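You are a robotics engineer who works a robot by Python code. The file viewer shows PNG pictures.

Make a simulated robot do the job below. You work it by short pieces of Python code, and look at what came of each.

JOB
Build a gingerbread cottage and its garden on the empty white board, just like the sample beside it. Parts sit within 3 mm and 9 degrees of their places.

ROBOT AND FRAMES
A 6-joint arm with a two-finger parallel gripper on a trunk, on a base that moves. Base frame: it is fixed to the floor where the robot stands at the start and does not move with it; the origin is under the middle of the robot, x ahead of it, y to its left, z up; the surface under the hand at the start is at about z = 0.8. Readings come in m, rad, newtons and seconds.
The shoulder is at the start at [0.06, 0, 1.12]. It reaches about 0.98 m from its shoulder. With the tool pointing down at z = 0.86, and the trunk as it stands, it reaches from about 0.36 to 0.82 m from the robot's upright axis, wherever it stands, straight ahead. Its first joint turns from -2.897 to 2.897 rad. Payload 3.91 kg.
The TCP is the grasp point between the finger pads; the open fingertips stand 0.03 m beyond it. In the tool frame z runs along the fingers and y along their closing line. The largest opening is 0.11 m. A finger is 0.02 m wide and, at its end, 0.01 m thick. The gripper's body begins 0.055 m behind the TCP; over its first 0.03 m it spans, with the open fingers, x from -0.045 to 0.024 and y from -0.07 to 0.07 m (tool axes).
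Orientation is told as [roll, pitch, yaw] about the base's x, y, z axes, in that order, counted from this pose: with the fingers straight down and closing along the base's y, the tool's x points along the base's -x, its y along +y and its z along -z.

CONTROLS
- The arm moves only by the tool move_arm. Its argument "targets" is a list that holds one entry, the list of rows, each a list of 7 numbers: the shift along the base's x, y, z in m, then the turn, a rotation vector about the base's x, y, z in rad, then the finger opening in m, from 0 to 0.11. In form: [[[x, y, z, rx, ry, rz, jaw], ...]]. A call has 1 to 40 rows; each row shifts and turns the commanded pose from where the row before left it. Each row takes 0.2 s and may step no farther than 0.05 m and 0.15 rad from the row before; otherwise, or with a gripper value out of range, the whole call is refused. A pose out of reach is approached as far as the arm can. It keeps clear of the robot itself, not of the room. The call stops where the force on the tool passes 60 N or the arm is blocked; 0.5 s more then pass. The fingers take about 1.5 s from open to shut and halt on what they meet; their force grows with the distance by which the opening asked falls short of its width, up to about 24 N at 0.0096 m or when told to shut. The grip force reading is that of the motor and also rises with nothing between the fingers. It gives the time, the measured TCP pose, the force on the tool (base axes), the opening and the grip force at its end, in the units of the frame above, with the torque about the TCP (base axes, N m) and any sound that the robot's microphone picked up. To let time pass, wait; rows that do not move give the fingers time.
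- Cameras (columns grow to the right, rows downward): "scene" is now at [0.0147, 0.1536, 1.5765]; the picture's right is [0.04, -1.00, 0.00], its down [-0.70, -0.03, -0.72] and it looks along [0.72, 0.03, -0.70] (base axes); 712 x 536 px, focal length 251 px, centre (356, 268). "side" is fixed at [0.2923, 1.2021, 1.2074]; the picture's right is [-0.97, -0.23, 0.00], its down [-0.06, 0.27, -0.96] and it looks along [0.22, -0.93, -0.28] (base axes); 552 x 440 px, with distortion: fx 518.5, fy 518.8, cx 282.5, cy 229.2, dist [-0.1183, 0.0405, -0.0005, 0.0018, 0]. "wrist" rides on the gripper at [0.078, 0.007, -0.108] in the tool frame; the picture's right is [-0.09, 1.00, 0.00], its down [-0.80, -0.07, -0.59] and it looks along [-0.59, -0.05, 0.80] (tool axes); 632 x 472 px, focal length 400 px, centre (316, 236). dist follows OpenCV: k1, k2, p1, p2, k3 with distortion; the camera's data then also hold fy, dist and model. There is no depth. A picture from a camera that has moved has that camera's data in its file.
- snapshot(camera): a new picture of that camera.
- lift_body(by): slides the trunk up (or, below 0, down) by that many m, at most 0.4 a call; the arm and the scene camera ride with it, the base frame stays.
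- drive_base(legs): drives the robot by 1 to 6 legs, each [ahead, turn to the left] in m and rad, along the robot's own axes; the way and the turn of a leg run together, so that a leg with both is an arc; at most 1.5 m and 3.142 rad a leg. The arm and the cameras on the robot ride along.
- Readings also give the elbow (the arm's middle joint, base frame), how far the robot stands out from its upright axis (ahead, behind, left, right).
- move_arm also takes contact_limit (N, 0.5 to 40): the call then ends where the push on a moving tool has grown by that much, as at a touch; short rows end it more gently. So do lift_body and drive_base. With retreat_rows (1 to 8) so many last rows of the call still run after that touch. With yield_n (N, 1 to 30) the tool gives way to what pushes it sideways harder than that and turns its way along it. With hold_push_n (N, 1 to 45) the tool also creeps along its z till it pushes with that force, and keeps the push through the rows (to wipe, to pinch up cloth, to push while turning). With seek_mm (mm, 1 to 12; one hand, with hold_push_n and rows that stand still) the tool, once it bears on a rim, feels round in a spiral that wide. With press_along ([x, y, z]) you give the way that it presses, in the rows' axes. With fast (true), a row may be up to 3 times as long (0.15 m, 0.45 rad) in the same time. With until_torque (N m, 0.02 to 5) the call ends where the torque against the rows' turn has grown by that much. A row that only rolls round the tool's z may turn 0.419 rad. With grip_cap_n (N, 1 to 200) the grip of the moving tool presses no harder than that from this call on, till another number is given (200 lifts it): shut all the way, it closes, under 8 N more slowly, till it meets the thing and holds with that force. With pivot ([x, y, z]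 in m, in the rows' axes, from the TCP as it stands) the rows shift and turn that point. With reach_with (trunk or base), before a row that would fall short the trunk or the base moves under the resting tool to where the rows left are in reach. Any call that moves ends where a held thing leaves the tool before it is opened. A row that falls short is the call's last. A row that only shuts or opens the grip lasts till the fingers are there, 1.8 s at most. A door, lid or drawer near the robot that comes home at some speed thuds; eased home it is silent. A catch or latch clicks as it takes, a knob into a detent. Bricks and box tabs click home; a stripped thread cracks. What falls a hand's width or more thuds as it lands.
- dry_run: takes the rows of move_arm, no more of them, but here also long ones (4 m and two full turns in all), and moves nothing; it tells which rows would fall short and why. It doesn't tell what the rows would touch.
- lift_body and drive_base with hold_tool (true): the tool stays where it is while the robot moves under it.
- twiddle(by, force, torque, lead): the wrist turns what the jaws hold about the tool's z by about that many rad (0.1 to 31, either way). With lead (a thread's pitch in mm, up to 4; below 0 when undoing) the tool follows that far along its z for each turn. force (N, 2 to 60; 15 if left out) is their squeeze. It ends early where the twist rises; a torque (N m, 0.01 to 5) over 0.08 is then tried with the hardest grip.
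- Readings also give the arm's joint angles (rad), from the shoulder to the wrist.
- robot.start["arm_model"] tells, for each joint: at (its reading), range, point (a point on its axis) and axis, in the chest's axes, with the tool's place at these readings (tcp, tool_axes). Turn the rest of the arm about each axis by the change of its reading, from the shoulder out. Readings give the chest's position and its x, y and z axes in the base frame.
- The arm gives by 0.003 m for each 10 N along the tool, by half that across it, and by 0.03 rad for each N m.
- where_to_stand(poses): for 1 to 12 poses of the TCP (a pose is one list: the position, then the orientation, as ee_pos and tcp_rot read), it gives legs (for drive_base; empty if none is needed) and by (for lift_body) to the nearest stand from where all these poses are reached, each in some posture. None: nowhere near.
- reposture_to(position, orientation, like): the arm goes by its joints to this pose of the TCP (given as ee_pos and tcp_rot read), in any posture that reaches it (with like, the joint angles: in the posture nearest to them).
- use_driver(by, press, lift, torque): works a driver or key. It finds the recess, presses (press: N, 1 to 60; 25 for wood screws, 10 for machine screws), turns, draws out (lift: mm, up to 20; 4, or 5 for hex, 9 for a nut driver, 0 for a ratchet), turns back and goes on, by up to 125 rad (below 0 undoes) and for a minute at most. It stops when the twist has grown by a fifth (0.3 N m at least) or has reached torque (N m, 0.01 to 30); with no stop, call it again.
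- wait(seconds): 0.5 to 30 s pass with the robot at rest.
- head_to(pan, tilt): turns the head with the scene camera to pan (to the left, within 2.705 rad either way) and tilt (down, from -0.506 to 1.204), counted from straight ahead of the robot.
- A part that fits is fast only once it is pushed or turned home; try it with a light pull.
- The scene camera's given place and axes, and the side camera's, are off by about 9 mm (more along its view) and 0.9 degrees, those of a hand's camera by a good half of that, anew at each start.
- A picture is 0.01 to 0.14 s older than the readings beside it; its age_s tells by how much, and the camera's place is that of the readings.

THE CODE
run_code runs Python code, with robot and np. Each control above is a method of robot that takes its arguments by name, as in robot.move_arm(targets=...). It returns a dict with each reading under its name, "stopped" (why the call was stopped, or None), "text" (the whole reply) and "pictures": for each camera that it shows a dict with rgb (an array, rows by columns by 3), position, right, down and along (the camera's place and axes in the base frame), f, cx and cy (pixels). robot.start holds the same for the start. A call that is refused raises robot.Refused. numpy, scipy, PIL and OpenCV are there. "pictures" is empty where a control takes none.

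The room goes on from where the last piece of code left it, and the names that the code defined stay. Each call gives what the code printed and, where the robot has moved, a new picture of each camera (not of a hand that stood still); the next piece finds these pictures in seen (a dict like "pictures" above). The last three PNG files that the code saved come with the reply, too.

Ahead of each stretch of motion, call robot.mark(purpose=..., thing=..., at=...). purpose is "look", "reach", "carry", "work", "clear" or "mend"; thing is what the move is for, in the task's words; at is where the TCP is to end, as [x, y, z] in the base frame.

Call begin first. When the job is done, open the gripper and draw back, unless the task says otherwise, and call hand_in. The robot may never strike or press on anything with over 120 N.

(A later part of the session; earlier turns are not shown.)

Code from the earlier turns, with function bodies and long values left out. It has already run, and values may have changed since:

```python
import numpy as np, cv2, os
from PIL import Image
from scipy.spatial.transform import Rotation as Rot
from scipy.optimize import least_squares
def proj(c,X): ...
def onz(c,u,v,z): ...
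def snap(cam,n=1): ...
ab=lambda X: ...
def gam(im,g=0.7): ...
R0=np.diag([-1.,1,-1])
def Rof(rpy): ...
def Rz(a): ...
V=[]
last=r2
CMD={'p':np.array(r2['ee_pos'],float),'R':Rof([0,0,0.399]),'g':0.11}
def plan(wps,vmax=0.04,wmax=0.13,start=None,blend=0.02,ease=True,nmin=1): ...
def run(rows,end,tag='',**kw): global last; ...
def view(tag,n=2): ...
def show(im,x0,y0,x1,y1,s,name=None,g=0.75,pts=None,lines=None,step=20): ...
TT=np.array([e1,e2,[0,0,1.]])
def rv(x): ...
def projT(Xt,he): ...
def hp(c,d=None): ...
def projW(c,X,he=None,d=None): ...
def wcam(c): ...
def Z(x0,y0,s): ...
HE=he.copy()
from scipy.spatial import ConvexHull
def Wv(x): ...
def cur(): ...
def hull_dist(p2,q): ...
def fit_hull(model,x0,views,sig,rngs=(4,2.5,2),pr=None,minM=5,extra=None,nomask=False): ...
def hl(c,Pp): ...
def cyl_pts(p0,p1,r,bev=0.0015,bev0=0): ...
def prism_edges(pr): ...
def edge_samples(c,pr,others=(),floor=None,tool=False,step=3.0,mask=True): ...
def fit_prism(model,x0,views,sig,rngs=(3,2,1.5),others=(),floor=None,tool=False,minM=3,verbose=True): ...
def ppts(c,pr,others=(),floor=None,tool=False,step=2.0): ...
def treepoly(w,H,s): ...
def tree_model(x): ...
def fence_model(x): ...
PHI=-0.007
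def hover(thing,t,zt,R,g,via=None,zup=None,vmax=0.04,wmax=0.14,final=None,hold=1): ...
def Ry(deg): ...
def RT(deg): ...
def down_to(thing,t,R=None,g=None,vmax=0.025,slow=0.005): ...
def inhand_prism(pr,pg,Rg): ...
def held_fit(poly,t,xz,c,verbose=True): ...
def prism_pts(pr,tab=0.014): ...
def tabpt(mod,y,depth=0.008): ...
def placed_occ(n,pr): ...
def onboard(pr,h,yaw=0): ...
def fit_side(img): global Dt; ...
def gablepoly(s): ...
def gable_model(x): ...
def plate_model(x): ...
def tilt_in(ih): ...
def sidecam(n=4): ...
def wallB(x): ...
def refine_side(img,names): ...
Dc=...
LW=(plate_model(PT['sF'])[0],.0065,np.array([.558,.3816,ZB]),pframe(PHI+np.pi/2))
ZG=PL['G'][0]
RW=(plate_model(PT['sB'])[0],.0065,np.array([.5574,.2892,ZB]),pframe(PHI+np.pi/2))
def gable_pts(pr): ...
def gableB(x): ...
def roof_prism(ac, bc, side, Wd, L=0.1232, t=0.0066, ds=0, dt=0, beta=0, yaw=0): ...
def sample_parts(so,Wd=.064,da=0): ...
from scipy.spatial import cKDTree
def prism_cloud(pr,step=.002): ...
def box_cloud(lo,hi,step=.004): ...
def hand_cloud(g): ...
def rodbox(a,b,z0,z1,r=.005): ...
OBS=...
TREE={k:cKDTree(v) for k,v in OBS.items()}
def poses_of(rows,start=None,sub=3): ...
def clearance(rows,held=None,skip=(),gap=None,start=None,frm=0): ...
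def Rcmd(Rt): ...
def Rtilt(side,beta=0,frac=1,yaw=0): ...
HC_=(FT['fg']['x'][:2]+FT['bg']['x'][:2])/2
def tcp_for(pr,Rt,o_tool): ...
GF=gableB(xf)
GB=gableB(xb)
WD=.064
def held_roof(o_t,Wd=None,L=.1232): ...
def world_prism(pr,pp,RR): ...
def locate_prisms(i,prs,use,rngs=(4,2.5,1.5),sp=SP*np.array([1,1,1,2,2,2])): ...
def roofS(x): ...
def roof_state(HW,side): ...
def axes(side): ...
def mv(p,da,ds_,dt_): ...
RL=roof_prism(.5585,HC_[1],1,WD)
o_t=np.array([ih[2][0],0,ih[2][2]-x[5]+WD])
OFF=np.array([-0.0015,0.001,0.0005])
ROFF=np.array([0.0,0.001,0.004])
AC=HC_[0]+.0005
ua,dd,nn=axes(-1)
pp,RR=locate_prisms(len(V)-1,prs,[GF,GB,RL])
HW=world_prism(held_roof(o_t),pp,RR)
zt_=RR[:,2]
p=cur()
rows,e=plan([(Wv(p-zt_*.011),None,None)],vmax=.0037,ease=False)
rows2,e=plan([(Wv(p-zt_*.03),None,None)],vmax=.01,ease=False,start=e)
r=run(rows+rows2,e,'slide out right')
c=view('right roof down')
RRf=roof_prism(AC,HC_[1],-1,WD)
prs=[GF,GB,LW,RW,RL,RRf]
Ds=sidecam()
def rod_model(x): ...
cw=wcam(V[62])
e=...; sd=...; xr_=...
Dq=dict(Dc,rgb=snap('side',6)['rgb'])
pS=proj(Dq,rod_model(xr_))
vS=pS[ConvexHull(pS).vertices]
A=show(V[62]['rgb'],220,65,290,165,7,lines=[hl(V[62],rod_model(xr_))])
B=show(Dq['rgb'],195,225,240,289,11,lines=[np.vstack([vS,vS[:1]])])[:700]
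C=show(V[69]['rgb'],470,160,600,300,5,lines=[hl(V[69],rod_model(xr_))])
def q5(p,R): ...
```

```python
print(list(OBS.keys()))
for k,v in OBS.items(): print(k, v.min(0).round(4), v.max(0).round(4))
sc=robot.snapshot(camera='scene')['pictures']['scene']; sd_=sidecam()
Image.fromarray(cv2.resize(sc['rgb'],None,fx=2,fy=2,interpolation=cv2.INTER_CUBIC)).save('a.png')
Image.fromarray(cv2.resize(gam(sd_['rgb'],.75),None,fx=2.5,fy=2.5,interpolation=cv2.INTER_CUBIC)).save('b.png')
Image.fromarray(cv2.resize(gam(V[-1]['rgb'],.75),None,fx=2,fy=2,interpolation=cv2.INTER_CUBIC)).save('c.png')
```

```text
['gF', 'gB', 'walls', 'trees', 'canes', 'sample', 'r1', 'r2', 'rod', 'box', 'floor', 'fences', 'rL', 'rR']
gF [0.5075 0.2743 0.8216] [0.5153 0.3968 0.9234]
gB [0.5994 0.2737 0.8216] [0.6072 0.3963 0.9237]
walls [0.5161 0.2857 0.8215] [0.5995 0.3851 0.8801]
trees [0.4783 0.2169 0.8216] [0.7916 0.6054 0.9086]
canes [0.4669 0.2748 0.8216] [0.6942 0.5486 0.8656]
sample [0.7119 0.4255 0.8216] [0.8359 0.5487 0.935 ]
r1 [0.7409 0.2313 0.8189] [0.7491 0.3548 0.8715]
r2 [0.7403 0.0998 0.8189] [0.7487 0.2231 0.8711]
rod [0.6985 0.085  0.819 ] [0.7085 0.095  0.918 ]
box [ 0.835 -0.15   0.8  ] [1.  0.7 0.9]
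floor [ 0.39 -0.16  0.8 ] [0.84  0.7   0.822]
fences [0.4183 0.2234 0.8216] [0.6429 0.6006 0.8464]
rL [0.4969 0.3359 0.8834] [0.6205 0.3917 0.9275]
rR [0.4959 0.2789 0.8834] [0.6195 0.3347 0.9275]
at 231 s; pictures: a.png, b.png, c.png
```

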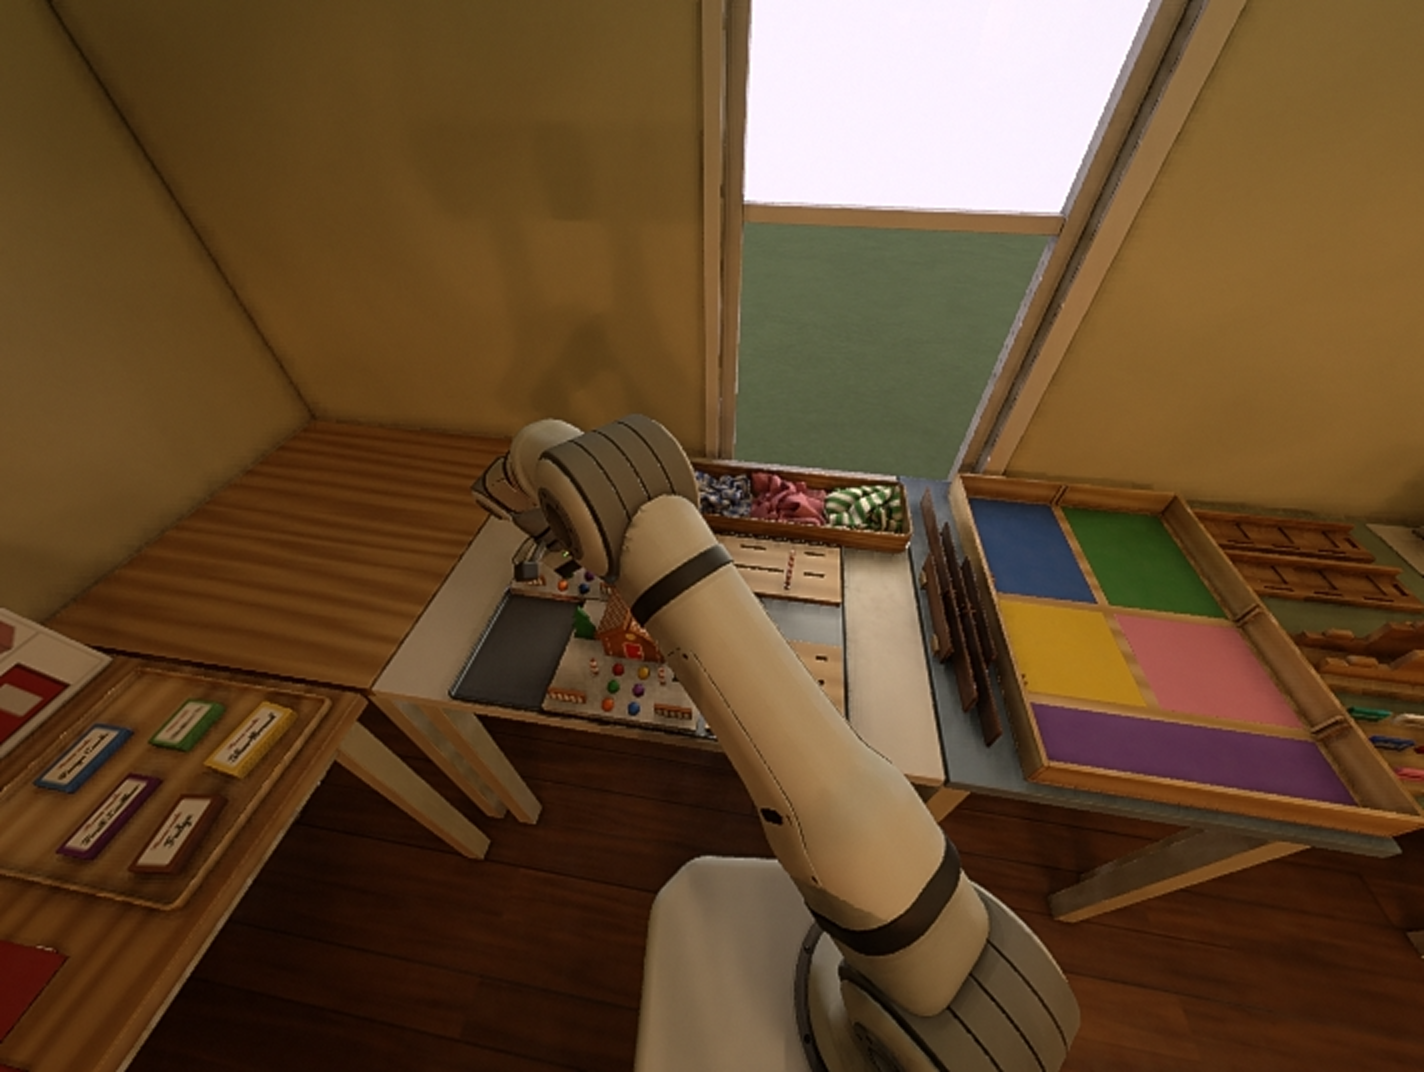

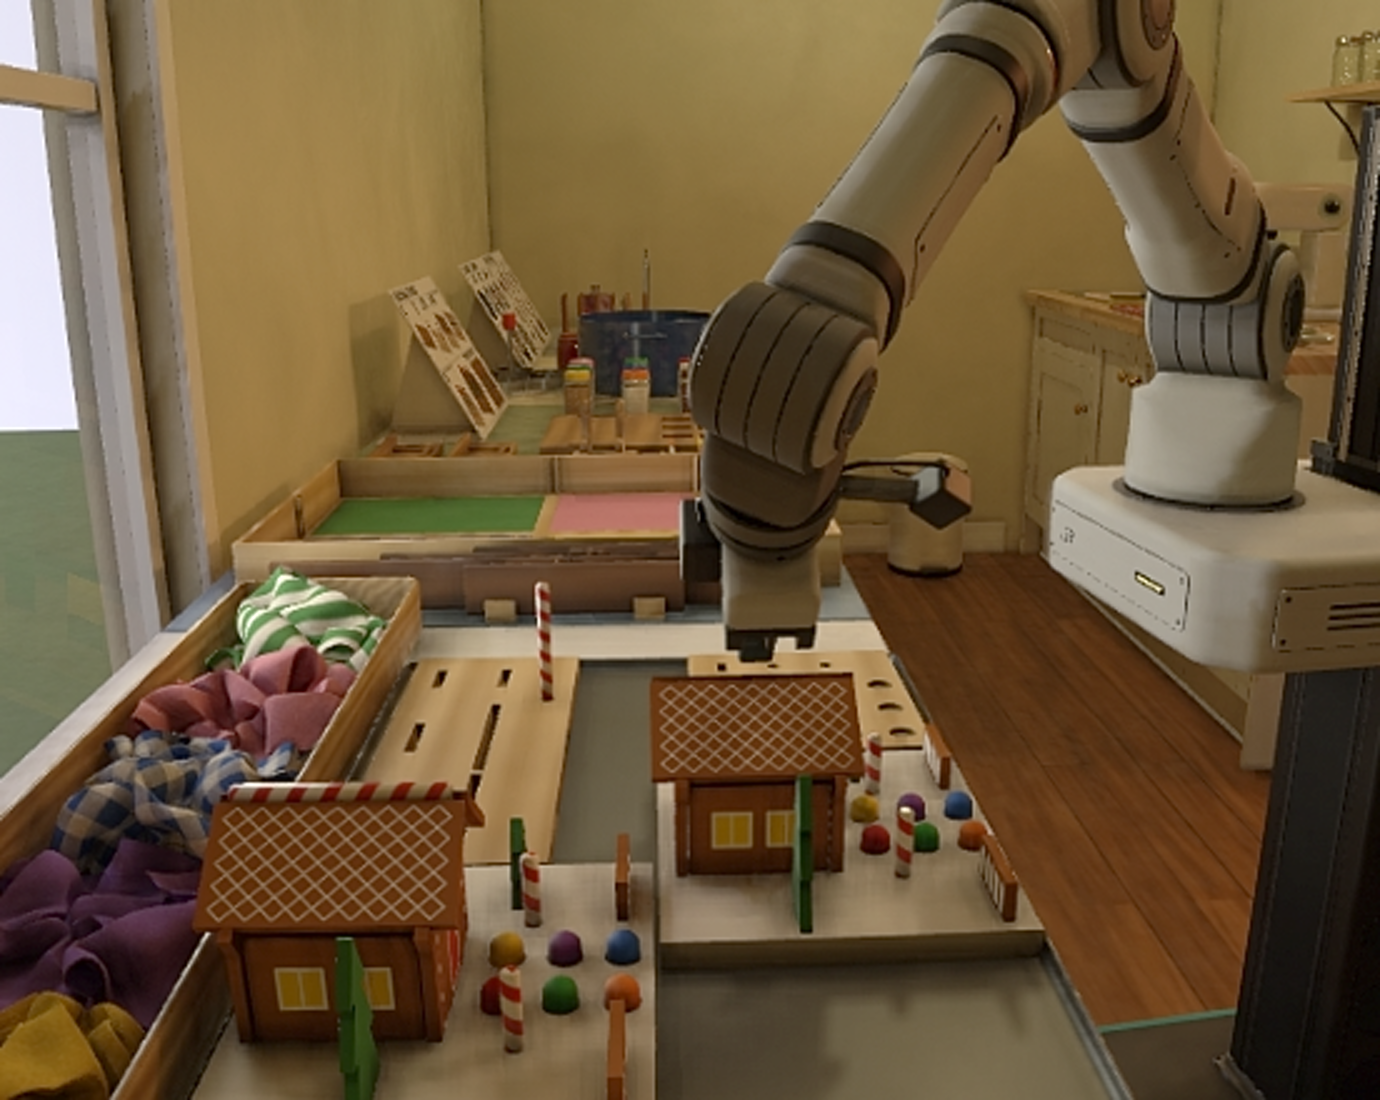

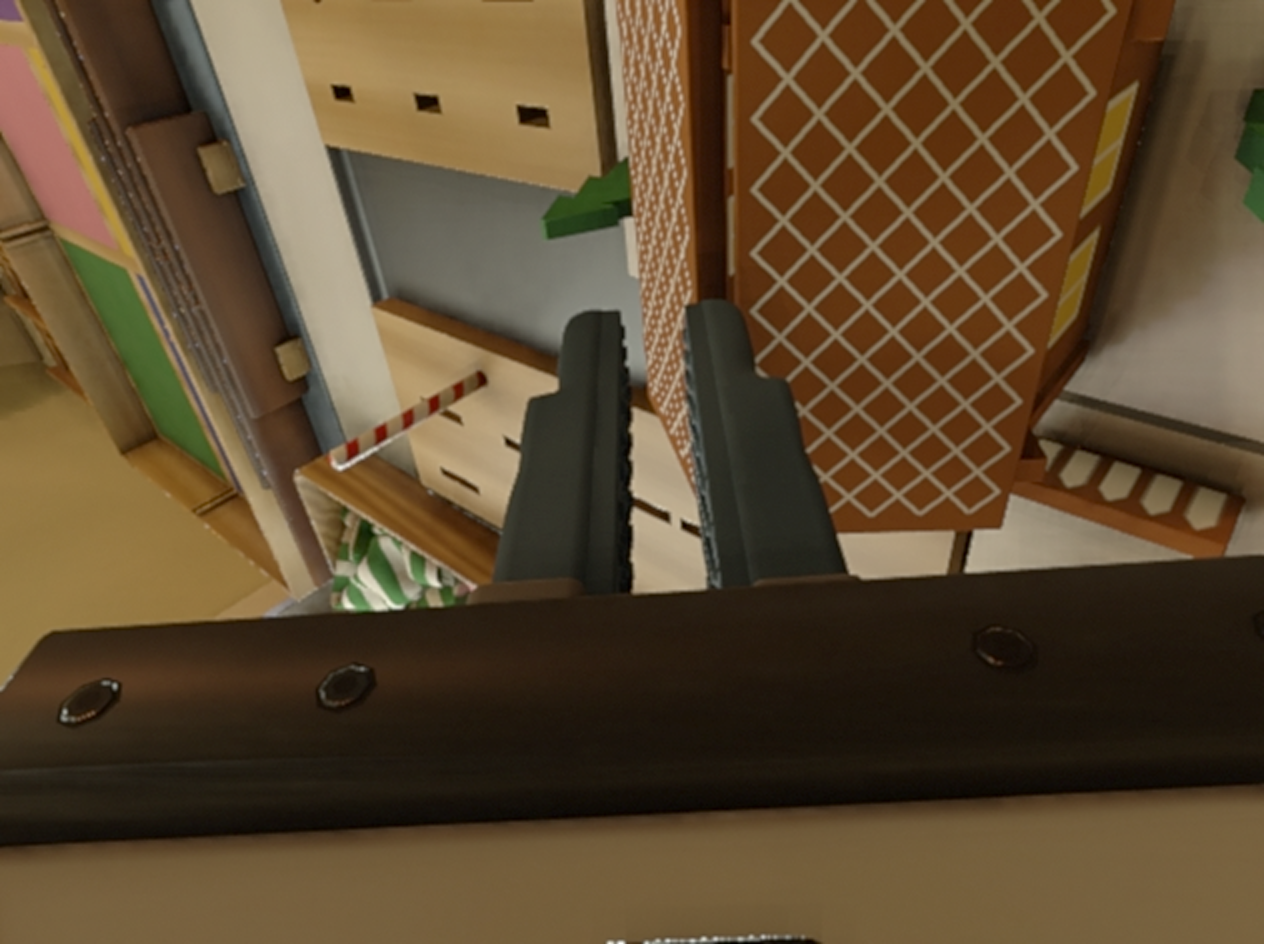

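```python
am=robot.start['arm_model']
A_at=np.array(am['at']);A_pt=np.array(am['point']);A_ax=np.array(am['axis'],float);A_tcp=np.array(am['tcp']);A_R=np.array(am['tool_axes']).T
def FK(q):
    p=A_tcp.copy();R=A_R.copy()
    for j in (6,5,4,3,1,0):
        M=rv(A_ax[j]/np.linalg.norm(A_ax[j])*(q[j]-A_at[j])); p=A_pt[j]+M@(p-A_pt[j]); R=M@R
    C=np.array(last['chest axes']).T; return np.array(last['chest position'])+C@p,C@R
p,R=FK(last['joint angles']); print(p,last['ee_pos'],Rot.from_matrix(R@Rof(last['tcp_rot']).T).as_rotvec())
JI=[0,1,3,4,5,6]
def IK(p,R,q0):
    def f(x):
        q=np.zeros(7);q[JI]=x; pp,RR=FK(q); return np.r_[pp-p,0.3*Rot.from_matrix(RR@R.T).as_rotvec()]
    s=least_squares(f,np.array(q0)[JI]); q=np.zeros(7);q[JI]=s.x; return q
def jtrace(rows,start=None,q0=None,show_=False):
    s=start or CMD; p=s['p'].copy();R=s['R'].copy(); q=np.array(q0 if q0 is not None else last['joint angles']); Q=[q]
    for r_ in rows:
        p=p+np.array(r_[:3]); R=rv(np.array(r_[3:6]))@R; q=IK(p,R,q); Q.append(q)
    Q=np.array(Q)[:,JI]
    if show_: print(Q.round(2))
    print('rows',len(rows),'end',Q[-1].round(2),'travel',np.abs(np.diff(Q,axis=0)).sum(0).round(2),'maxstep',np.abs(np.diff(Q,axis=0)).max(0).round(2),'q5 rng',Q[:,4].min().round(2),Q[:,4].max().round(2)); return q
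def Rp(yaw,theta): return Rz(np.radians(yaw))@rv([0,-np.radians(theta),0])@R0
print(Rp(0,55)[:,2],Rp(0,55)[:,0])
ROD=np.array([.7037,.0908])
for yaw in (-40,-30,-20,25,35):
  for theta in (55,):
    Rk=Rp(yaw,theta); tip=np.r_[ROD,0.861]; pk=tip-Rk[:,2]*.03
    pre=pk-Rk[:,2]*.04
    mid=np.array([pre[0]-.01,0.2,0.99])
    rows,end=plan([(Wv(pre-OFF),Rcmd(Rk),.04),(Wv(pk-OFF),None,.03)])
    print('yaw',yaw,theta); q=jtrace(rows)
    Rf=Rp(np.degrees(PHI),theta-90); pf=np.array([.5575,.3353,.9335])-Rf[:,2]*.03
    rows2,end2=plan([(Wv(pk+[0,0,.04]-OFF),None,None),(Wv(pf+[0,0,.03]-OFF),Rcmd(Rf),None),(Wv(pf-OFF),None,None)],start=end)
    jtrace(rows2,end,q)
```

```text
[0.4325 0.5032 0.9765] [0.4319, 0.5034, 0.9765] [-0.0002  0.0007 -0.0011]
[ 0.8192  0.     -0.5736] [-0.5736  0.     -0.8192]
yaw -40 55
rows 11 end [-0.37  0.91  1.92 -1.74  0.87  2.77] travel [0.38 0.28 0.73 1.3  0.69 1.74] maxstep [0.05 0.05 0.11 0.19 0.13 0.24] q5 rng 0.86 1.51
rows 16 end [-0.43  0.95  1.28  0.31  1.46  0.43] travel [0.07 0.51 0.71 2.04 1.15 2.34] maxstep [0.01 0.07 0.08 0.25 0.12 0.28] q5 rng 0.61 1.48
yaw -30 55
rows 11 end [-0.33  0.88  2.02 -2.01  0.84  2.87] travel [0.42 0.33 0.85 1.57 0.81 1.85] maxstep [0.06 0.05 0.13 0.25 0.15 0.28] q5 rng 0.78 1.51
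rows 16 end [-0.43  0.95  1.28  0.31  1.46  0.43] travel [0.1  0.53 0.8  2.31 1.34 2.44] maxstep [0.01 0.07 0.08 0.33 0.13 0.35] q5 rng 0.5 1.48
yaw -20 55
rows 11 end [-0.28  0.86  2.1  -2.29  0.83  2.97] travel [0.46 0.38 0.96 1.85 0.97 1.96] maxstep [0.07 0.06 0.15 0.31 0.17 0.32] q5 rng 0.69 1.51
rows 16 end [-0.43  0.95  1.28  0.31  1.46  0.43] travel [0.15 0.56 0.87 2.6  1.54 2.54] maxstep [0.02 0.08 0.09 0.44 0.14 0.45] q5 rng 0.4 1.48
yaw 25 55
rows 13 end [ 0.07  0.84  2.18 -3.57  0.85  3.2 ] travel [0.84 0.58 1.14 3.15 1.62 2.18] maxstep [0.12 0.08 0.16 0.63 0.2  0.53] q5 rng 0.38 1.51
rows 16 end [-0.43  0.95  1.28 -5.98  1.46  6.71] travel [0.5  0.62 0.96 2.8  2.16 3.53] maxstep [0.06 0.08 0.1  1.61 0.19 1.69] q5 rng 0.1 1.48
yaw 35 55
rows 14 end [ 0.14  0.85  2.13 -3.85  0.84  3.27] travel [0.93 0.61 1.14 3.45 1.75 2.25] maxstep [0.12 0.08 0.16 0.7  0.2  0.59] q5 rng 0.31 1.51
rows 16 end [-0.43  0.95  1.28 -5.98  1.46  6.71] travel [0.57 0.62 0.92 2.38 1.96 3.46] maxstep [0.07 0.08 0.1  0.84 0.17 0.94] q5 rng 0.19 1.48
at 231 s; pictures: none, as the robot has not moved
```

```python
for theta in (35,45):
  for yaw in (-30,-45,-60,-75,-90):
    Rk=Rp(yaw,theta); tip=np.r_[ROD,0.861]; pk=tip-Rk[:,2]*.03
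    pre=pk-Rk[:,2]*.04
    rows,end=plan([(Wv(np.r_[pre[:2]+[-.02,.04],.98]-OFF),None if 0 else Rcmd(Rot.from_matrix(np.array([TT@CMD['R'],Rk])).mean([.25,.75]).as_matrix()),.04),(Wv(pre-OFF),Rcmd(Rk),.04),(Wv(pk-OFF),None,.03)])
    print('--- yaw',yaw,'theta',theta); q=jtrace(rows); clearance(rows,skip=('r1','r2'))
    Rf=Rp(np.degrees(PHI),theta-90); pf=np.array([.5575,.3353,.9335])-Rf[:,2]*.03
    rows2,end2=plan([(Wv(pk+[0,0,.04]-OFF),None,None),(Wv(pf+[0,0,.03]-OFF),Rcmd(Rf),None),(Wv(pf-OFF),None,None)],start=end)
    jtrace(rows2,end,q)
```

```text
--- yaw -30 theta 35
rows 10 end [-0.24  0.78  1.94 -1.59  0.46  2.37] travel [0.51 0.5  0.75 1.15 1.05 1.34] maxstep [0.07 0.08 0.13 0.3  0.15 0.34] q5 rng 0.46 1.51
{'fing-rL': (np.float64(14.5), 0), 'fing-rR': (np.float64(13.3), 1), 'fing-gB': (np.float64(26.5), 1), 'fing-rod': (np.float64(7.4), 9)}
rows 16 end [-0.39  1.17  0.98  0.43  1.86  0.44] travel [0.15 0.6  0.98 2.02 1.47 1.93] maxstep [0.02 0.07 0.09 0.38 0.14 0.4 ] q5 rng 0.44 1.88
--- yaw -45 theta 35
rows 11 end [-0.27  0.82  1.84 -1.25  0.59  2.28] travel [0.48 0.44 0.62 0.81 0.92 1.26] maxstep [0.06 0.06 0.1  0.17 0.11 0.25] q5 rng 0.59 1.51
{'fing-rL': (np.float64(14.8), 0), 'fing-rR': (np.float64(13.1), 1), 'fing-gB': (np.float64(26.4), 1), 'fing-rod': (np.float64(7.2), 10)}
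rows 16 end [-0.39  1.17  0.98  0.43  1.86  0.44] travel [0.12 0.57 0.88 1.68 1.3  1.84] maxstep [0.02 0.07 0.09 0.25 0.13 0.29] q5 rng 0.59 1.88
--- yaw -60 theta 35
rows 12 end [-0.29  0.87  1.72 -1.    0.75  2.27] travel [0.46 0.37 0.46 0.56 0.76 1.25] maxstep [0.05 0.05 0.07 0.1  0.08 0.19] q5 rng 0.75 1.51
{'fing-rL': (np.float64(14.7), 0), 'fing-rR': (np.float64(13.7), 1), 'fing-gB': (np.float64(25.9), 1), 'fing-rod': (np.float64(7.6), 11)}
rows 17 end [-0.39  1.17  0.98  0.43  1.86  0.44] travel [0.1  0.53 0.75 1.43 1.15 1.83] maxstep [0.02 0.06 0.08 0.16 0.11 0.21] q5 rng 0.75 1.88
--- yaw -75 theta 35
rows 13 end [-0.29  0.93  1.58 -0.8   0.91  2.31] travel [0.46 0.28 0.3  0.37 0.6  1.29] maxstep [0.04 0.05 0.05 0.05 0.06 0.15] q5 rng 0.91 1.51
{'fing-rL': (np.float64(14.4), 1), 'fing-rR': (np.float64(13.6), 1), 'fing-gB': (np.float64(25.3), 1), 'fing-rod': (np.float64(8.5), 12)}
rows 18 end [-0.39  1.17  0.98  0.43  1.86  0.44] travel [0.1  0.49 0.63 1.24 1.01 1.87] maxstep [0.02 0.05 0.07 0.12 0.1  0.17] q5 rng 0.91 1.88
--- yaw -90 theta 35
rows 15 end [-0.27  0.99  1.44 -0.65  1.07  2.38] travel [0.47 0.2  0.16 0.21 0.44 1.36] maxstep [0.04 0.04 0.02 0.03 0.06 0.13] q5 rng 1.07 1.51
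{'fing-rL': (np.float64(14.1), 1), 'fing-rR': (np.float64(13.9), 1), 'fing-gB': (np.float64(25.5), 1), 'fing-rod': (np.float64(9.8), 14)}
rows 19 end [-0.39  1.17  0.98  0.43  1.86  0.44] travel [0.12 0.46 0.52 1.08 0.87 1.94] maxstep [0.02 0.05 0.06 0.09 0.09 0.15] q5 rng 1.07 1.88
--- yaw -30 theta 45
rows 11 end [-0.29  0.82  1.99 -1.88  0.63  2.69] travel [0.46 0.55 0.83 1.44 0.89 1.67] maxstep [0.06 0.08 0.13 0.29 0.14 0.34] q5 rng 0.63 1.51
{'fing-rL': (np.float64(14.6), 0), 'fing-rR': (np.float64(12.9), 1), 'fing-gB': (np.float64(27.2), 1), 'fing-rod': (np.float64(7.4), 10), 'body-trees': (np.float64(28.7), 10)}
rows 16 end [-0.41  1.06  1.13  0.37  1.66  0.42] travel [0.12 0.55 0.88 2.24 1.39 2.27] maxstep [0.01 0.06 0.09 0.34 0.13 0.36] q5 rng 0.48 1.68
--- yaw -45 theta 45
rows 11 end [-0.33  0.87  1.87 -1.48  0.73  2.55] travel [0.42 0.46 0.66 1.04 0.78 1.52] maxstep [0.05 0.07 0.11 0.19 0.11 0.27] q5 rng 0.73 1.51
{'fing-rL': (np.float64(14.7), 0), 'fing-rR': (np.float64(13.0), 1), 'fing-gB': (np.float64(26.6), 1), 'fing-rod': (np.float64(7.2), 10), 'body-trees': (np.float64(13.5), 10)}
rows 16 end [-0.41  1.06  1.13  0.37  1.66  0.42] travel [0.08 0.51 0.76 1.84 1.16 2.12] maxstep [0.01 0.06 0.08 0.23 0.12 0.27] q5 rng 0.64 1.68
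--- yaw -60 theta 45
rows 12 end [-0.34  0.92  1.71 -1.17  0.87  2.46] travel [0.4  0.37 0.47 0.73 0.63 1.44] maxstep [0.04 0.06 0.07 0.11 0.08 0.21] q5 rng 0.87 1.51
{'fing-rL': (np.float64(14.6), 0), 'fing-rR': (np.float64(13.7), 1), 'fing-gB': (np.float64(25.8), 1), 'body-rR': (np.float64(20.7), 11), 'fing-rod': (np.float64(7.6), 11), 'body-gB': (np.float64(24.8), 10), 'body-trees': (np.float64(22.4), 10)}
rows 17 end [-0.41  1.06  1.13  0.37  1.66  0.42] travel [0.06 0.48 0.63 1.53 0.97 2.04] maxstep [0.01 0.06 0.07 0.15 0.11 0.2 ] q5 rng 0.82 1.68
--- yaw -75 theta 45
rows 13 end [-0.34  0.99  1.55 -0.93  1.04  2.44] travel [0.41 0.27 0.27 0.5  0.47 1.41] maxstep [0.04 0.05 0.05 0.05 0.05 0.16] q5 rng 1.04 1.51
{'fing-rL': (np.float64(14.2), 1), 'fing-rR': (np.float64(13.5), 1), 'fing-gB': (np.float64(25.1), 1), 'fing-rod': (np.float64(8.5), 12), 'body-rR': (np.float64(24.2), 12)}
rows 18 end [-0.41  1.06  1.13  0.37  1.66  0.42] travel [0.07 0.45 0.5  1.3  0.82 2.01] maxstep [0.01 0.05 0.06 0.11 0.09 0.16] q5 rng 0.98 1.68
--- yaw -90 theta 45
rows 15 end [-0.32  1.06  1.37 -0.75  1.22  2.46] travel [0.43 0.2  0.16 0.31 0.29 1.44] maxstep [0.03 0.05 0.02 0.03 0.05 0.13] q5 rng 1.22 1.51
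{'fing-rL': (np.float64(14.0), 1), 'fing-rR': (np.float64(14.0), 1), 'fing-gB': (np.float64(25.1), 1), 'fing-rod': (np.float64(9.8), 14)}
rows 19 end [-0.41  1.06  1.13  0.37  1.66  0.42] travel [0.09 0.43 0.42 1.12 0.69 2.03] maxstep [0.01 0.05 0.05 0.08 0.08 0.14] q5 rng 1.13 1.68
at 231 s; pictures: none, as the robot has not moved
```

```python
Rk=Rp(-85,45); hdir=np.array([np.cos(np.radians(-85)),np.sin(np.radians(-85)),0])
CORN=np.array([-.0096,0,.03]); DEL=.0045
zc=ZG+xr_[4]-.056; rodc=np.array([xr_[0]+xr_[2]*.43,xr_[1]+xr_[3]*.43,zc]); print(rodc)
pk=rodc+hdir*DEL-Rk@CORN; pre=pk-Rk[:,2]*.045; print(pk,pre)
Rnow=rv(ROFF)@TT@CMD['R']
mixR=lambda A,B,f: rv(Rot.from_matrix(B@A.T).as_rotvec()*f)@A
wps=[(Wv(np.array([.60,.32,.995])-OFF),Rcmd(mixR(Rnow,Rk,.2)),.015),(Wv(np.r_[pre[:2]+[-.012,.05],.965]-OFF),Rcmd(mixR(Rnow,Rk,.8)),.032),(Wv(pre-OFF),Rcmd(Rk),.032),(Wv(pk-OFF),None,.032)]
rows,end=plan(wps,vmax=.035,wmax=.125,blend=.02)
q=jtrace(rows); clearance(rows,skip=('r1','r2'))
print(np.round(np.linalg.norm(np.array(rows)[:,:3],axis=1),3),np.round(np.linalg.norm(np.array(rows)[:,3:6],axis=1),3))
Rf=Rp(np.degrees(PHI),-45); pf=np.array([.5575,.3353,.928])-Rf@CORN
rows2,end2=plan([(Wv(pk+[0,0,.04]-OFF),None,None),(Wv(pf+[0,0,.03]-OFF),Rcmd(Rf),None),(Wv(pf-OFF),None,None)],start=end)
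print(len(rows)+len(rows2)); print(robot.dry_run(targets=[rows+rows2])['text'])
```

```text
[0.7039 0.0908 0.8604]
[0.7018 0.1142 0.8748] [0.6991 0.1459 0.9066]
rows 15 end [-0.33  1.05  1.42 -0.81  1.16  2.45] travel [0.42 0.17 0.14 0.37 0.35 1.43] maxstep [0.03 0.03 0.02 0.03 0.05 0.14] q5 rng 1.16 1.51
{'fing-rL': (np.float64(18.3), 0), 'fing-rR': (np.float64(22.4), 1), 'fing-rod': (np.float64(10.2), 14), 'fing-floor': (np.float64(24.6), 14)}
[0.012 0.024 0.023 0.02  0.02  0.02  0.02  0.02  0.02  0.02  0.023 0.03  0.031 0.033 0.017] [0.059 0.119 0.119 0.119 0.119 0.119 0.119 0.119 0.119 0.119 0.119 0.119 0.119 0.018 0.   ]
34
every row is in reach
at 231 s; pictures: scene, wrist, side
```

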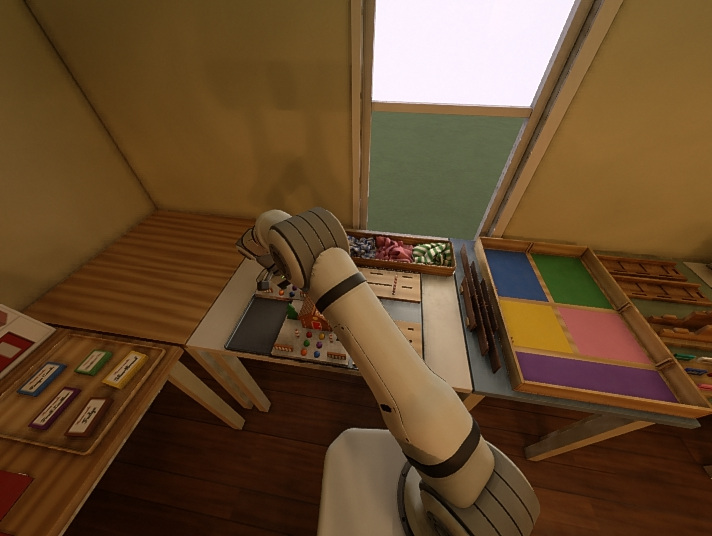

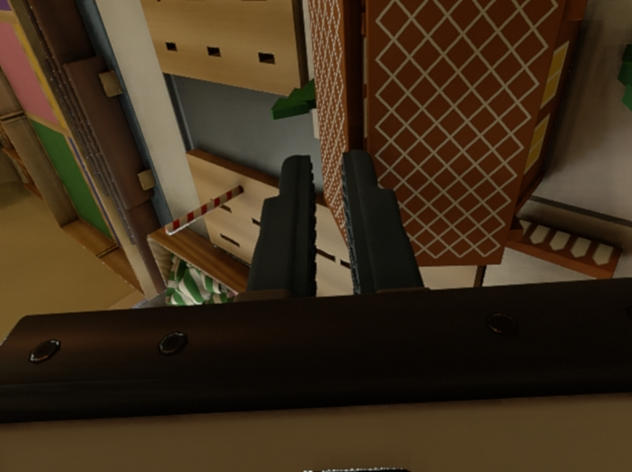

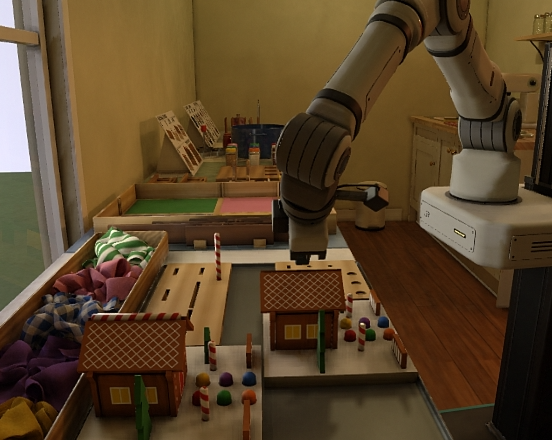

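```python
wps=[(Wv(np.array([.60,.32,.995])-OFF),Rcmd(mixR(Rnow,Rk,.2)),.015),(Wv(np.r_[pre[:2]+[-.012,.05],.965]-OFF),Rcmd(mixR(Rnow,Rk,.8)),.032),(Wv(pre-OFF),Rcmd(Rk),.032),(Wv(pk-Rk[:,2]*.012-OFF),None,.032)]
rows,end=plan(wps,vmax=.03,wmax=.125,blend=.02)
d_=Wv(Rk[:,2]); 
rows+=[[*map(float,d_*s),0,0,0,.032] for s in(.008,.004)]; end['p']=end['p']+d_*.012
print(np.round(np.linalg.norm(np.array(rows)[:,:3],axis=1),3)); clearance(rows,skip=('r1','r2'))
robot.mark(purpose='reach',thing='long candy cane for the roof ridge',at=[float(x) for x in end['p']])
run(rows,end,'to rod'); c=view('at rod'); print(len(V)-1,hp(c)[0],pk)
show(c['rgb'],160,0,480,320,3,'a.png',lines=[hl(c,rod_model(xr_))])
show(c['rgb'],160,0,480,320,3,'b.png')
```

```text
[0.012 0.024 0.023 0.02  0.02  0.02  0.02  0.02  0.02  0.02  0.022 0.028 0.029 0.028 0.014 0.008 0.004]
{'fing-rL': (np.float64(18.3), 0), 'fing-rR': (np.float64(22.4), 1), 'fing-rod': (np.float64(10.2), 16), 'fing-floor': (np.float64(24.6), 16)}
t 234.7 abz [0.7036 0.1128 0.8733] err mm [ 0.3 -0.4 -1. ] roterr [-0.007  0.005  0.002] F [0.8, -0.8, 0.3]  T [-0.04, 0.0, 0.01] gap 0.032 0.1 trunk 0.065   
98 [0.7033 0.1134 0.8735] [0.7018 0.1142 0.8748]
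at 235 s; pictures: scene, wrist, side, a.png, b.png
```

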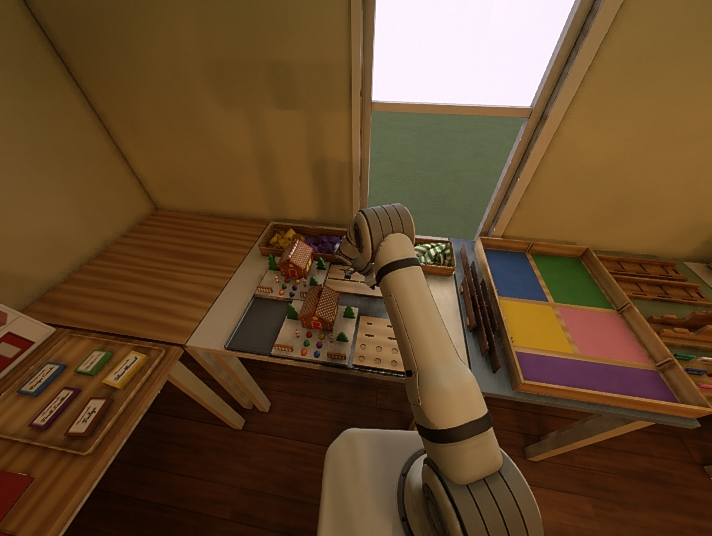

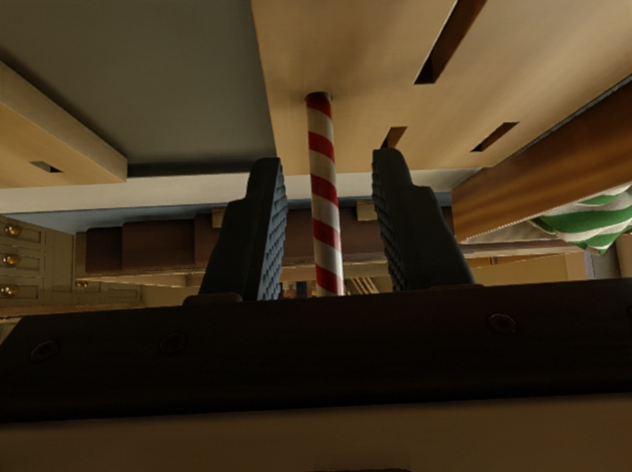

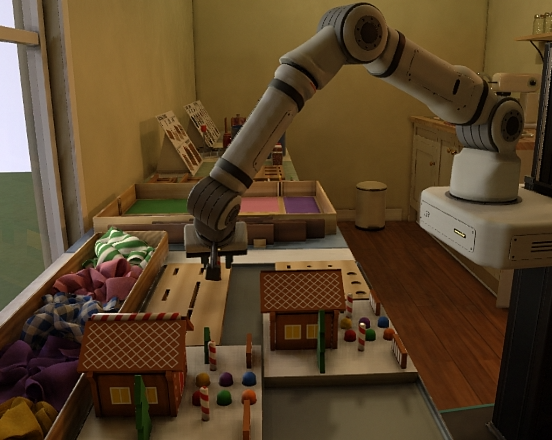

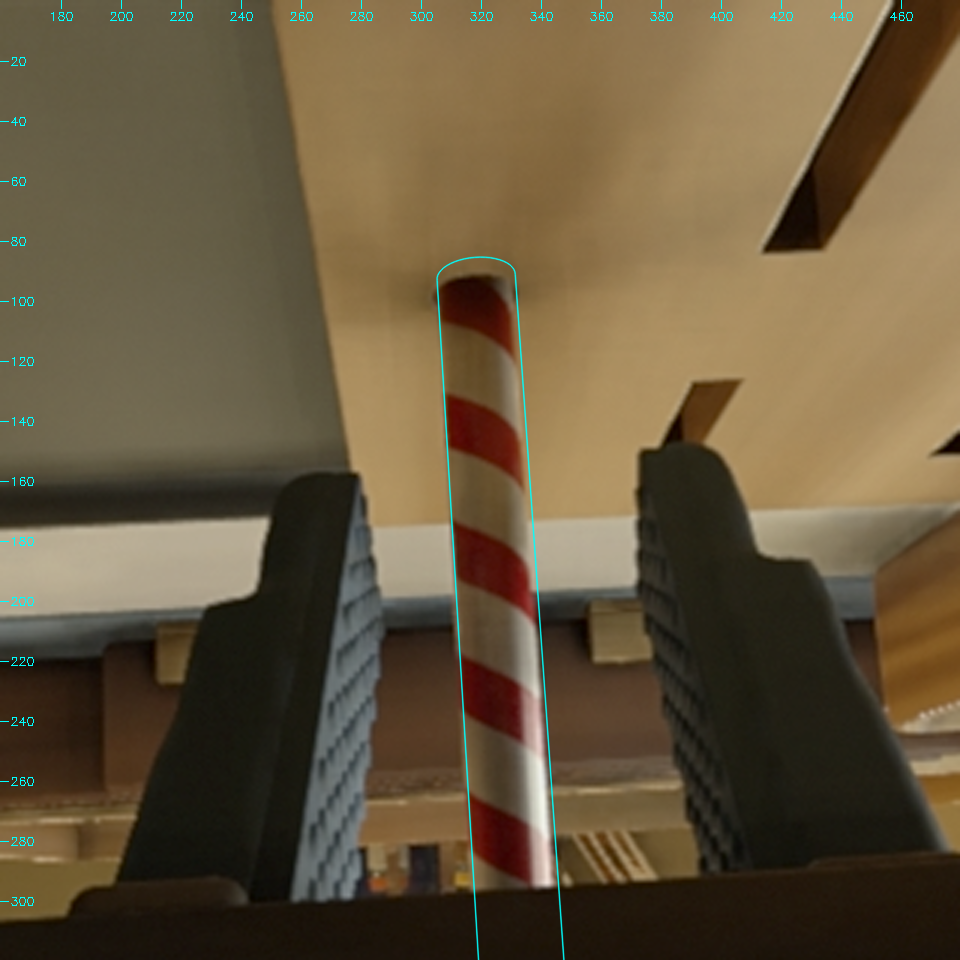

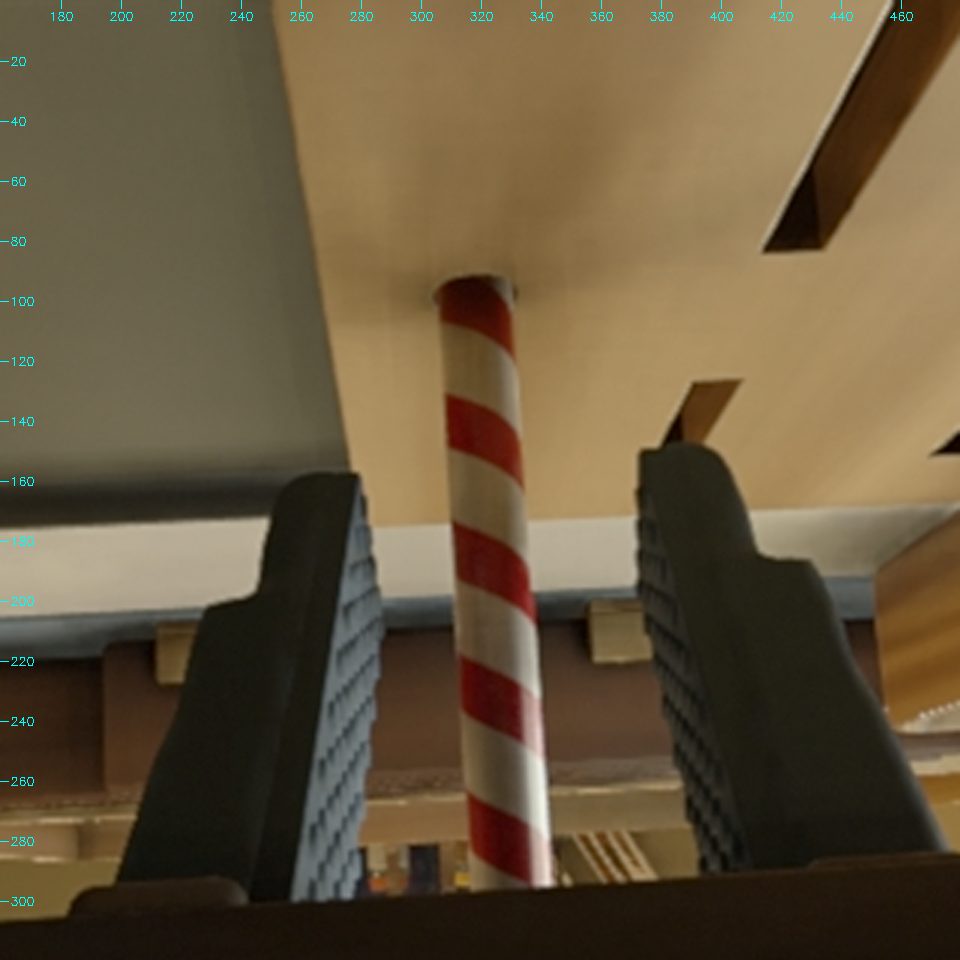

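```python
c=V[98]; p,R=hp(c)
def rodline(c,y0,y1,xl,xr,step=3):
    # left/right silhouette edge points of the rod, from colour gradient
    im=cv2.GaussianBlur(c['rgb'].astype(float),(0,0),.7); G=np.linalg.norm(np.gradient(im,axis=1),axis=2); L=[];Rr=[]
    for y in range(y0,y1,step):
        for x0,O in((xl(y),L),(xr(y),Rr)):
            xs=np.arange(int(x0)-3,int(x0)+5); g=G[y,xs]; k=np.argmax(g[1:-1])+1
            dd=(g[k-1]-g[k+1])/(2*(g[k-1]-2*g[k]+g[k+1])-1e-9)
            if g[k]>5: O.append((xs[k]+dd,y))
    return np.array(L),np.array(Rr)
L,Rr=rodline(c,102,292,lambda y:306+(y-100)*.055,lambda y:330+(y-100)*.07)
def rob(P):
    s=least_squares(lambda x:x[0]+x[1]*(P[:,1]-200)-P[:,0],[P[:,0].mean(),0],loss='cauchy',f_scale=.3); return s.x,np.median(np.abs(s.fun))
print(rob(L),rob(Rr))
f=lambda x:np.r_[hull_dist(projW(c,cyl_pts([x[0],xr_[1],ZG-.003],[x[0]+x[1],xr_[1]+xr_[3],.917],x[2])),np.vstack([L,Rr]))]
s=least_squares(f,[.7037,0,.005],x_scale=1e-3,loss='cauchy',f_scale=.3); print(s.x)
ax0=np.array([s.x[0]+s.x[1]*.43,rodc[1],rodc[2]]); print('rod in tool',(ax0-p)@R,' delta',(p+R@CORN-ax0)@hdir, 'corner z',(p+R@CORN)[2])
print(onz(wcam(c),(318,91.5),ZG),onz(wcam(c),(304,98),ZG),onz(wcam(c),(332,97),ZG))
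print('tips',projT([[.0096,-.016,.03],[.0096,.016,.03],[-.0096,-.016,.03],[-.0096,.016,.03]],HE))
```

```text
(array([311.2209,   0.0533]), np.float64(0.345237264311578)) (array([336.9356,   0.0761]), np.float64(0.3875909633211734))
[0.7033 0.0005 0.0048]
rod in tool [-0.0065 -0.0017  0.0253]  delta 0.005515299227626702 corner z 0.8592189156959151
Traceback (most recent call last):
  File "code87", line 18, in <module>
    print(onz(wcam(c),(318,91.5),ZG),onz(wcam(c),(304,98),ZG),onz(wcam(c),(332,97),ZG))
          ~~~^^^^^^^^^^^^^^^^^^^^^^^
TypeError: onz() missing 1 required positional argument: 'z'
at 235 s; pictures: none, as the robot has not moved
```

```python
print(onz(wcam(c),318,91.5,ZG),onz(wcam(c),304,98,ZG),onz(wcam(c),332,97,ZG))
print('tips',projT([[.0096,-.016,.03],[.0096,.016,.03],[-.0096,-.016,.03],[-.0096,.016,.03]],HE))
print(onz(wcam(c),318,91.5,ZG+.0005))
```

```text
[0.7034 0.0941 0.819 ] [0.698  0.0894 0.819 ] [0.7091 0.0893 0.819 ]
tips [[281.7747 156.8162]
 [369.8538 149.9091]
 [288.2867 201.701 ]
 [369.9972 195.7373]]
[0.7033 0.095  0.8195]
at 235 s; pictures: none, as the robot has not moved
```

```python
sh=Wv(R[:,1]*(-.0015)); sh[2]=0
rows=[[*map(float,sh),0,0,0,.02],[0,0,0,0,0,0,0.0]]
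run(rows,{'p':CMD['p']+sh,'g':0.0},'grip rod',grip_cap_n=14); c=view('grip rod'); print(len(V)-1,hp(c)[0])
show(c['rgb'],160,0,480,320,3,'a.png')
```

```text
t 236.2 abz [0.7007 0.1153 0.8756] err mm [-1.2  2.3  1.3] roterr [-0.003  0.003  0.003] F [0.6, 0.1, 0.9]  T [0.0, -0.02, 0.03] gap 0.0091 13.3 trunk 0.065   
99 [0.7004 0.1148 0.8752]
at 236 s; pictures: scene, wrist, side, a.png
```

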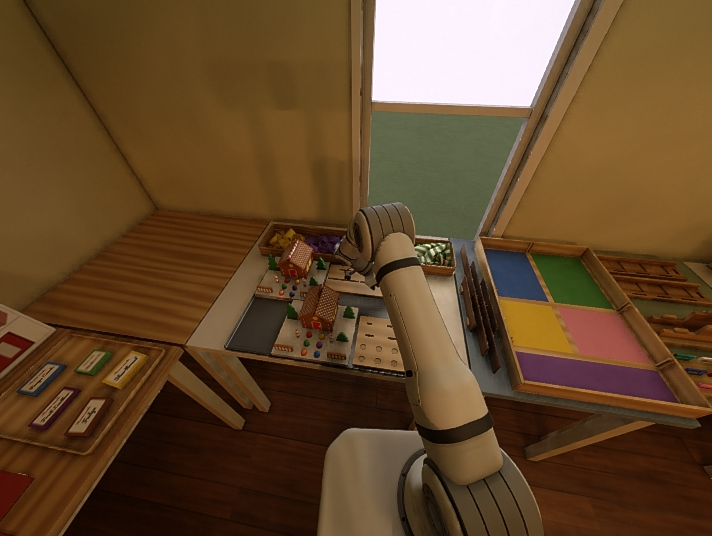

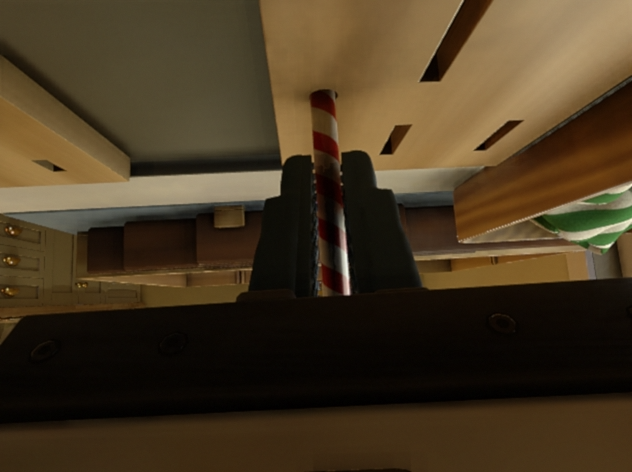

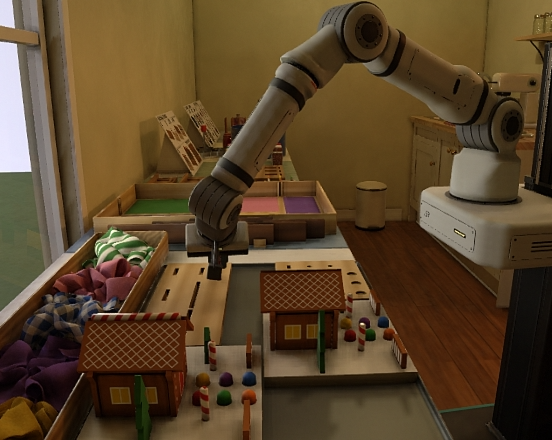

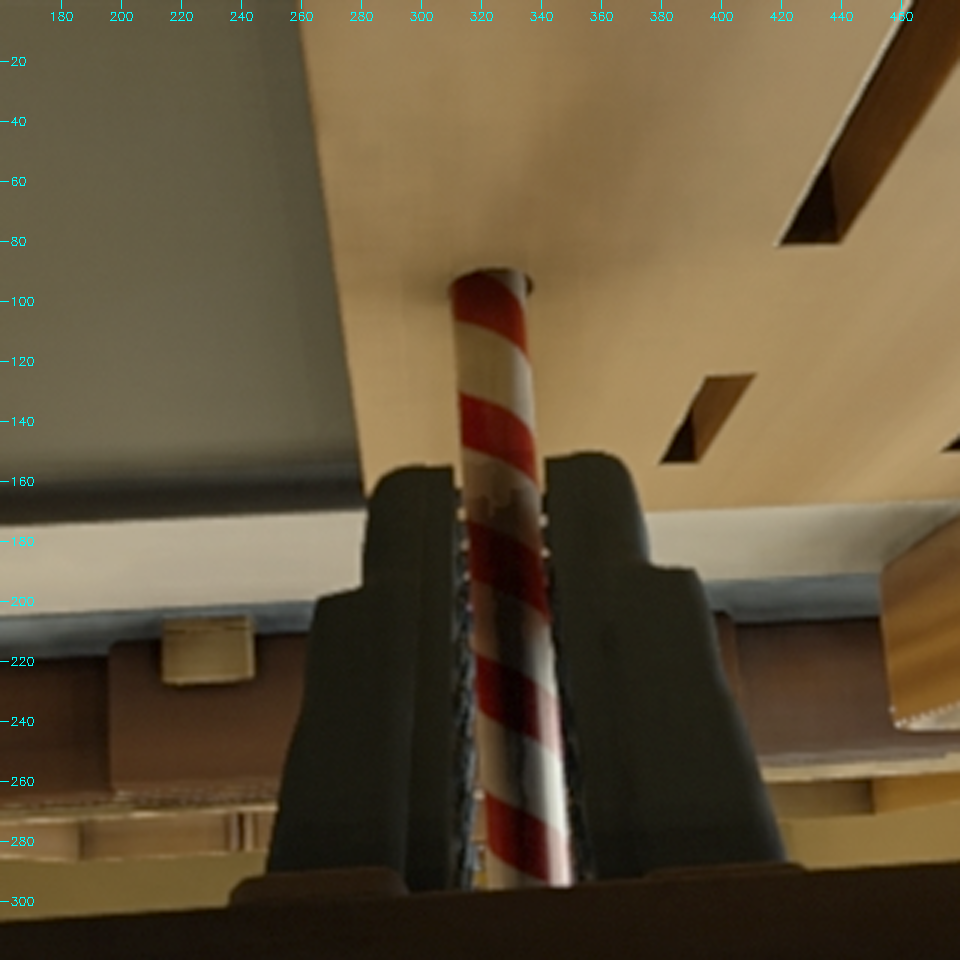

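```python
p,R=hp(V[99]); rc_t=(rodc-p)@R; rc_t[1]=0; ax_t=np.array([0,0,1.])@R; ax_t[1]=0; ax_t/=np.linalg.norm(ax_t); print(rc_t,ax_t,(p+R@CORN-rodc)@hdir)
u_=np.cross(ax_t,[0,1,0]); 
heldrod=np.array([rc_t+ax_t*s+.005*(np.cos(a)*u_+np.sin(a)*np.array([0,1,0])) for s in np.linspace(-.056,.056,57) for a in np.linspace(0,6.28,10)])
Rf=Rp(np.degrees(PHI),-45); print(Rf@ax_t)
RT=np.array([.5575,.3353,.9286])
ph=RT+[0,0,.017]-Rf@rc_t; print(ph)
p0=cur(); Rk_=rv(ROFF)@TT@CMD['R']
def RR_(f): return Rp(-85+(85+np.degrees(PHI))*f,45-90*f)
def at(cen,Rt): return Wv(np.array(cen)-Rt@rc_t-OFF)
lift=[[0,0,z,0,0,0,0.] for z in(.003,.006,.009,.013)]
st={'p':CMD['p']+[0,0,.031],'R':CMD['R'],'g':0.}
wps=[(at([.70,.100,.925],RR_(.08)),Rcmd(RR_(.08)),0),(at([.675,.15,.965],RR_(.3)),Rcmd(RR_(.3)),0),(at([.625,.235,.985],RR_(.6)),Rcmd(RR_(.6)),0),(at([.572,.318,.98],RR_(.9)),Rcmd(RR_(.9)),0),(at(RT+[0,0,.036],Rf),Rcmd(Rf),0),(Wv(ph+[0,0,.004]-OFF),None,0)]
rows,end=plan(wps,vmax=.03,wmax=.125,start=st,blend=.02); rows=lift+rows+[[0,0,-.004,0,0,0,0.]]; end['p']=end['p']-[0,0,.004]
print(np.round(np.linalg.norm(np.array(rows)[:,:3],axis=1),3),np.round(np.linalg.norm(np.array(rows)[:,3:6],axis=1),3))
jtrace(rows); clearance(rows,held=heldrod,skip=('r1','r2','rod'),gap=.0095,frm=4); print(robot.dry_run(targets=[rows])['text'])
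```

```text
[-0.0066  0.      0.0276] [-0.7092  0.     -0.705 ] 0.0038093274118570705
[ 1.    -0.007 -0.003]
[0.5724 0.3352 0.9698]
[0.003 0.006 0.009 0.013 0.014 0.024 0.019 0.018 0.018 0.017 0.017 0.017 0.017 0.017 0.017 0.017 0.017 0.017 0.017 0.017 0.016 0.017 0.012 0.004] [0.    0.    0.    0.    0.061 0.123 0.123 0.123 0.123 0.122 0.123 0.123 0.123 0.123 0.123 0.123 0.123 0.123 0.123 0.123 0.122 0.122 0.    0.   ]
rows 24 end [-0.41  1.02  1.16  0.37  1.66  0.43] travel [0.15 0.85 0.83 1.18 1.32 2.02] maxstep [0.02 0.09 0.09 0.13 0.11 0.18] q5 rng 0.8 1.68
{'held-floor': (np.float64(17.0), 4), 'held-rL': (np.float64(13.7), 23), 'held-rR': (np.float64(13.6), 23), 'fing-rL': (np.float64(14.0), 23), 'fing-rR': (np.float64(14.0), 23), 'held-gF': (np.float64(17.7), 23), 'held-gB': (np.float64(17.2), 23)}
every row is in reach
at 236 s; pictures: scene, wrist, side
```

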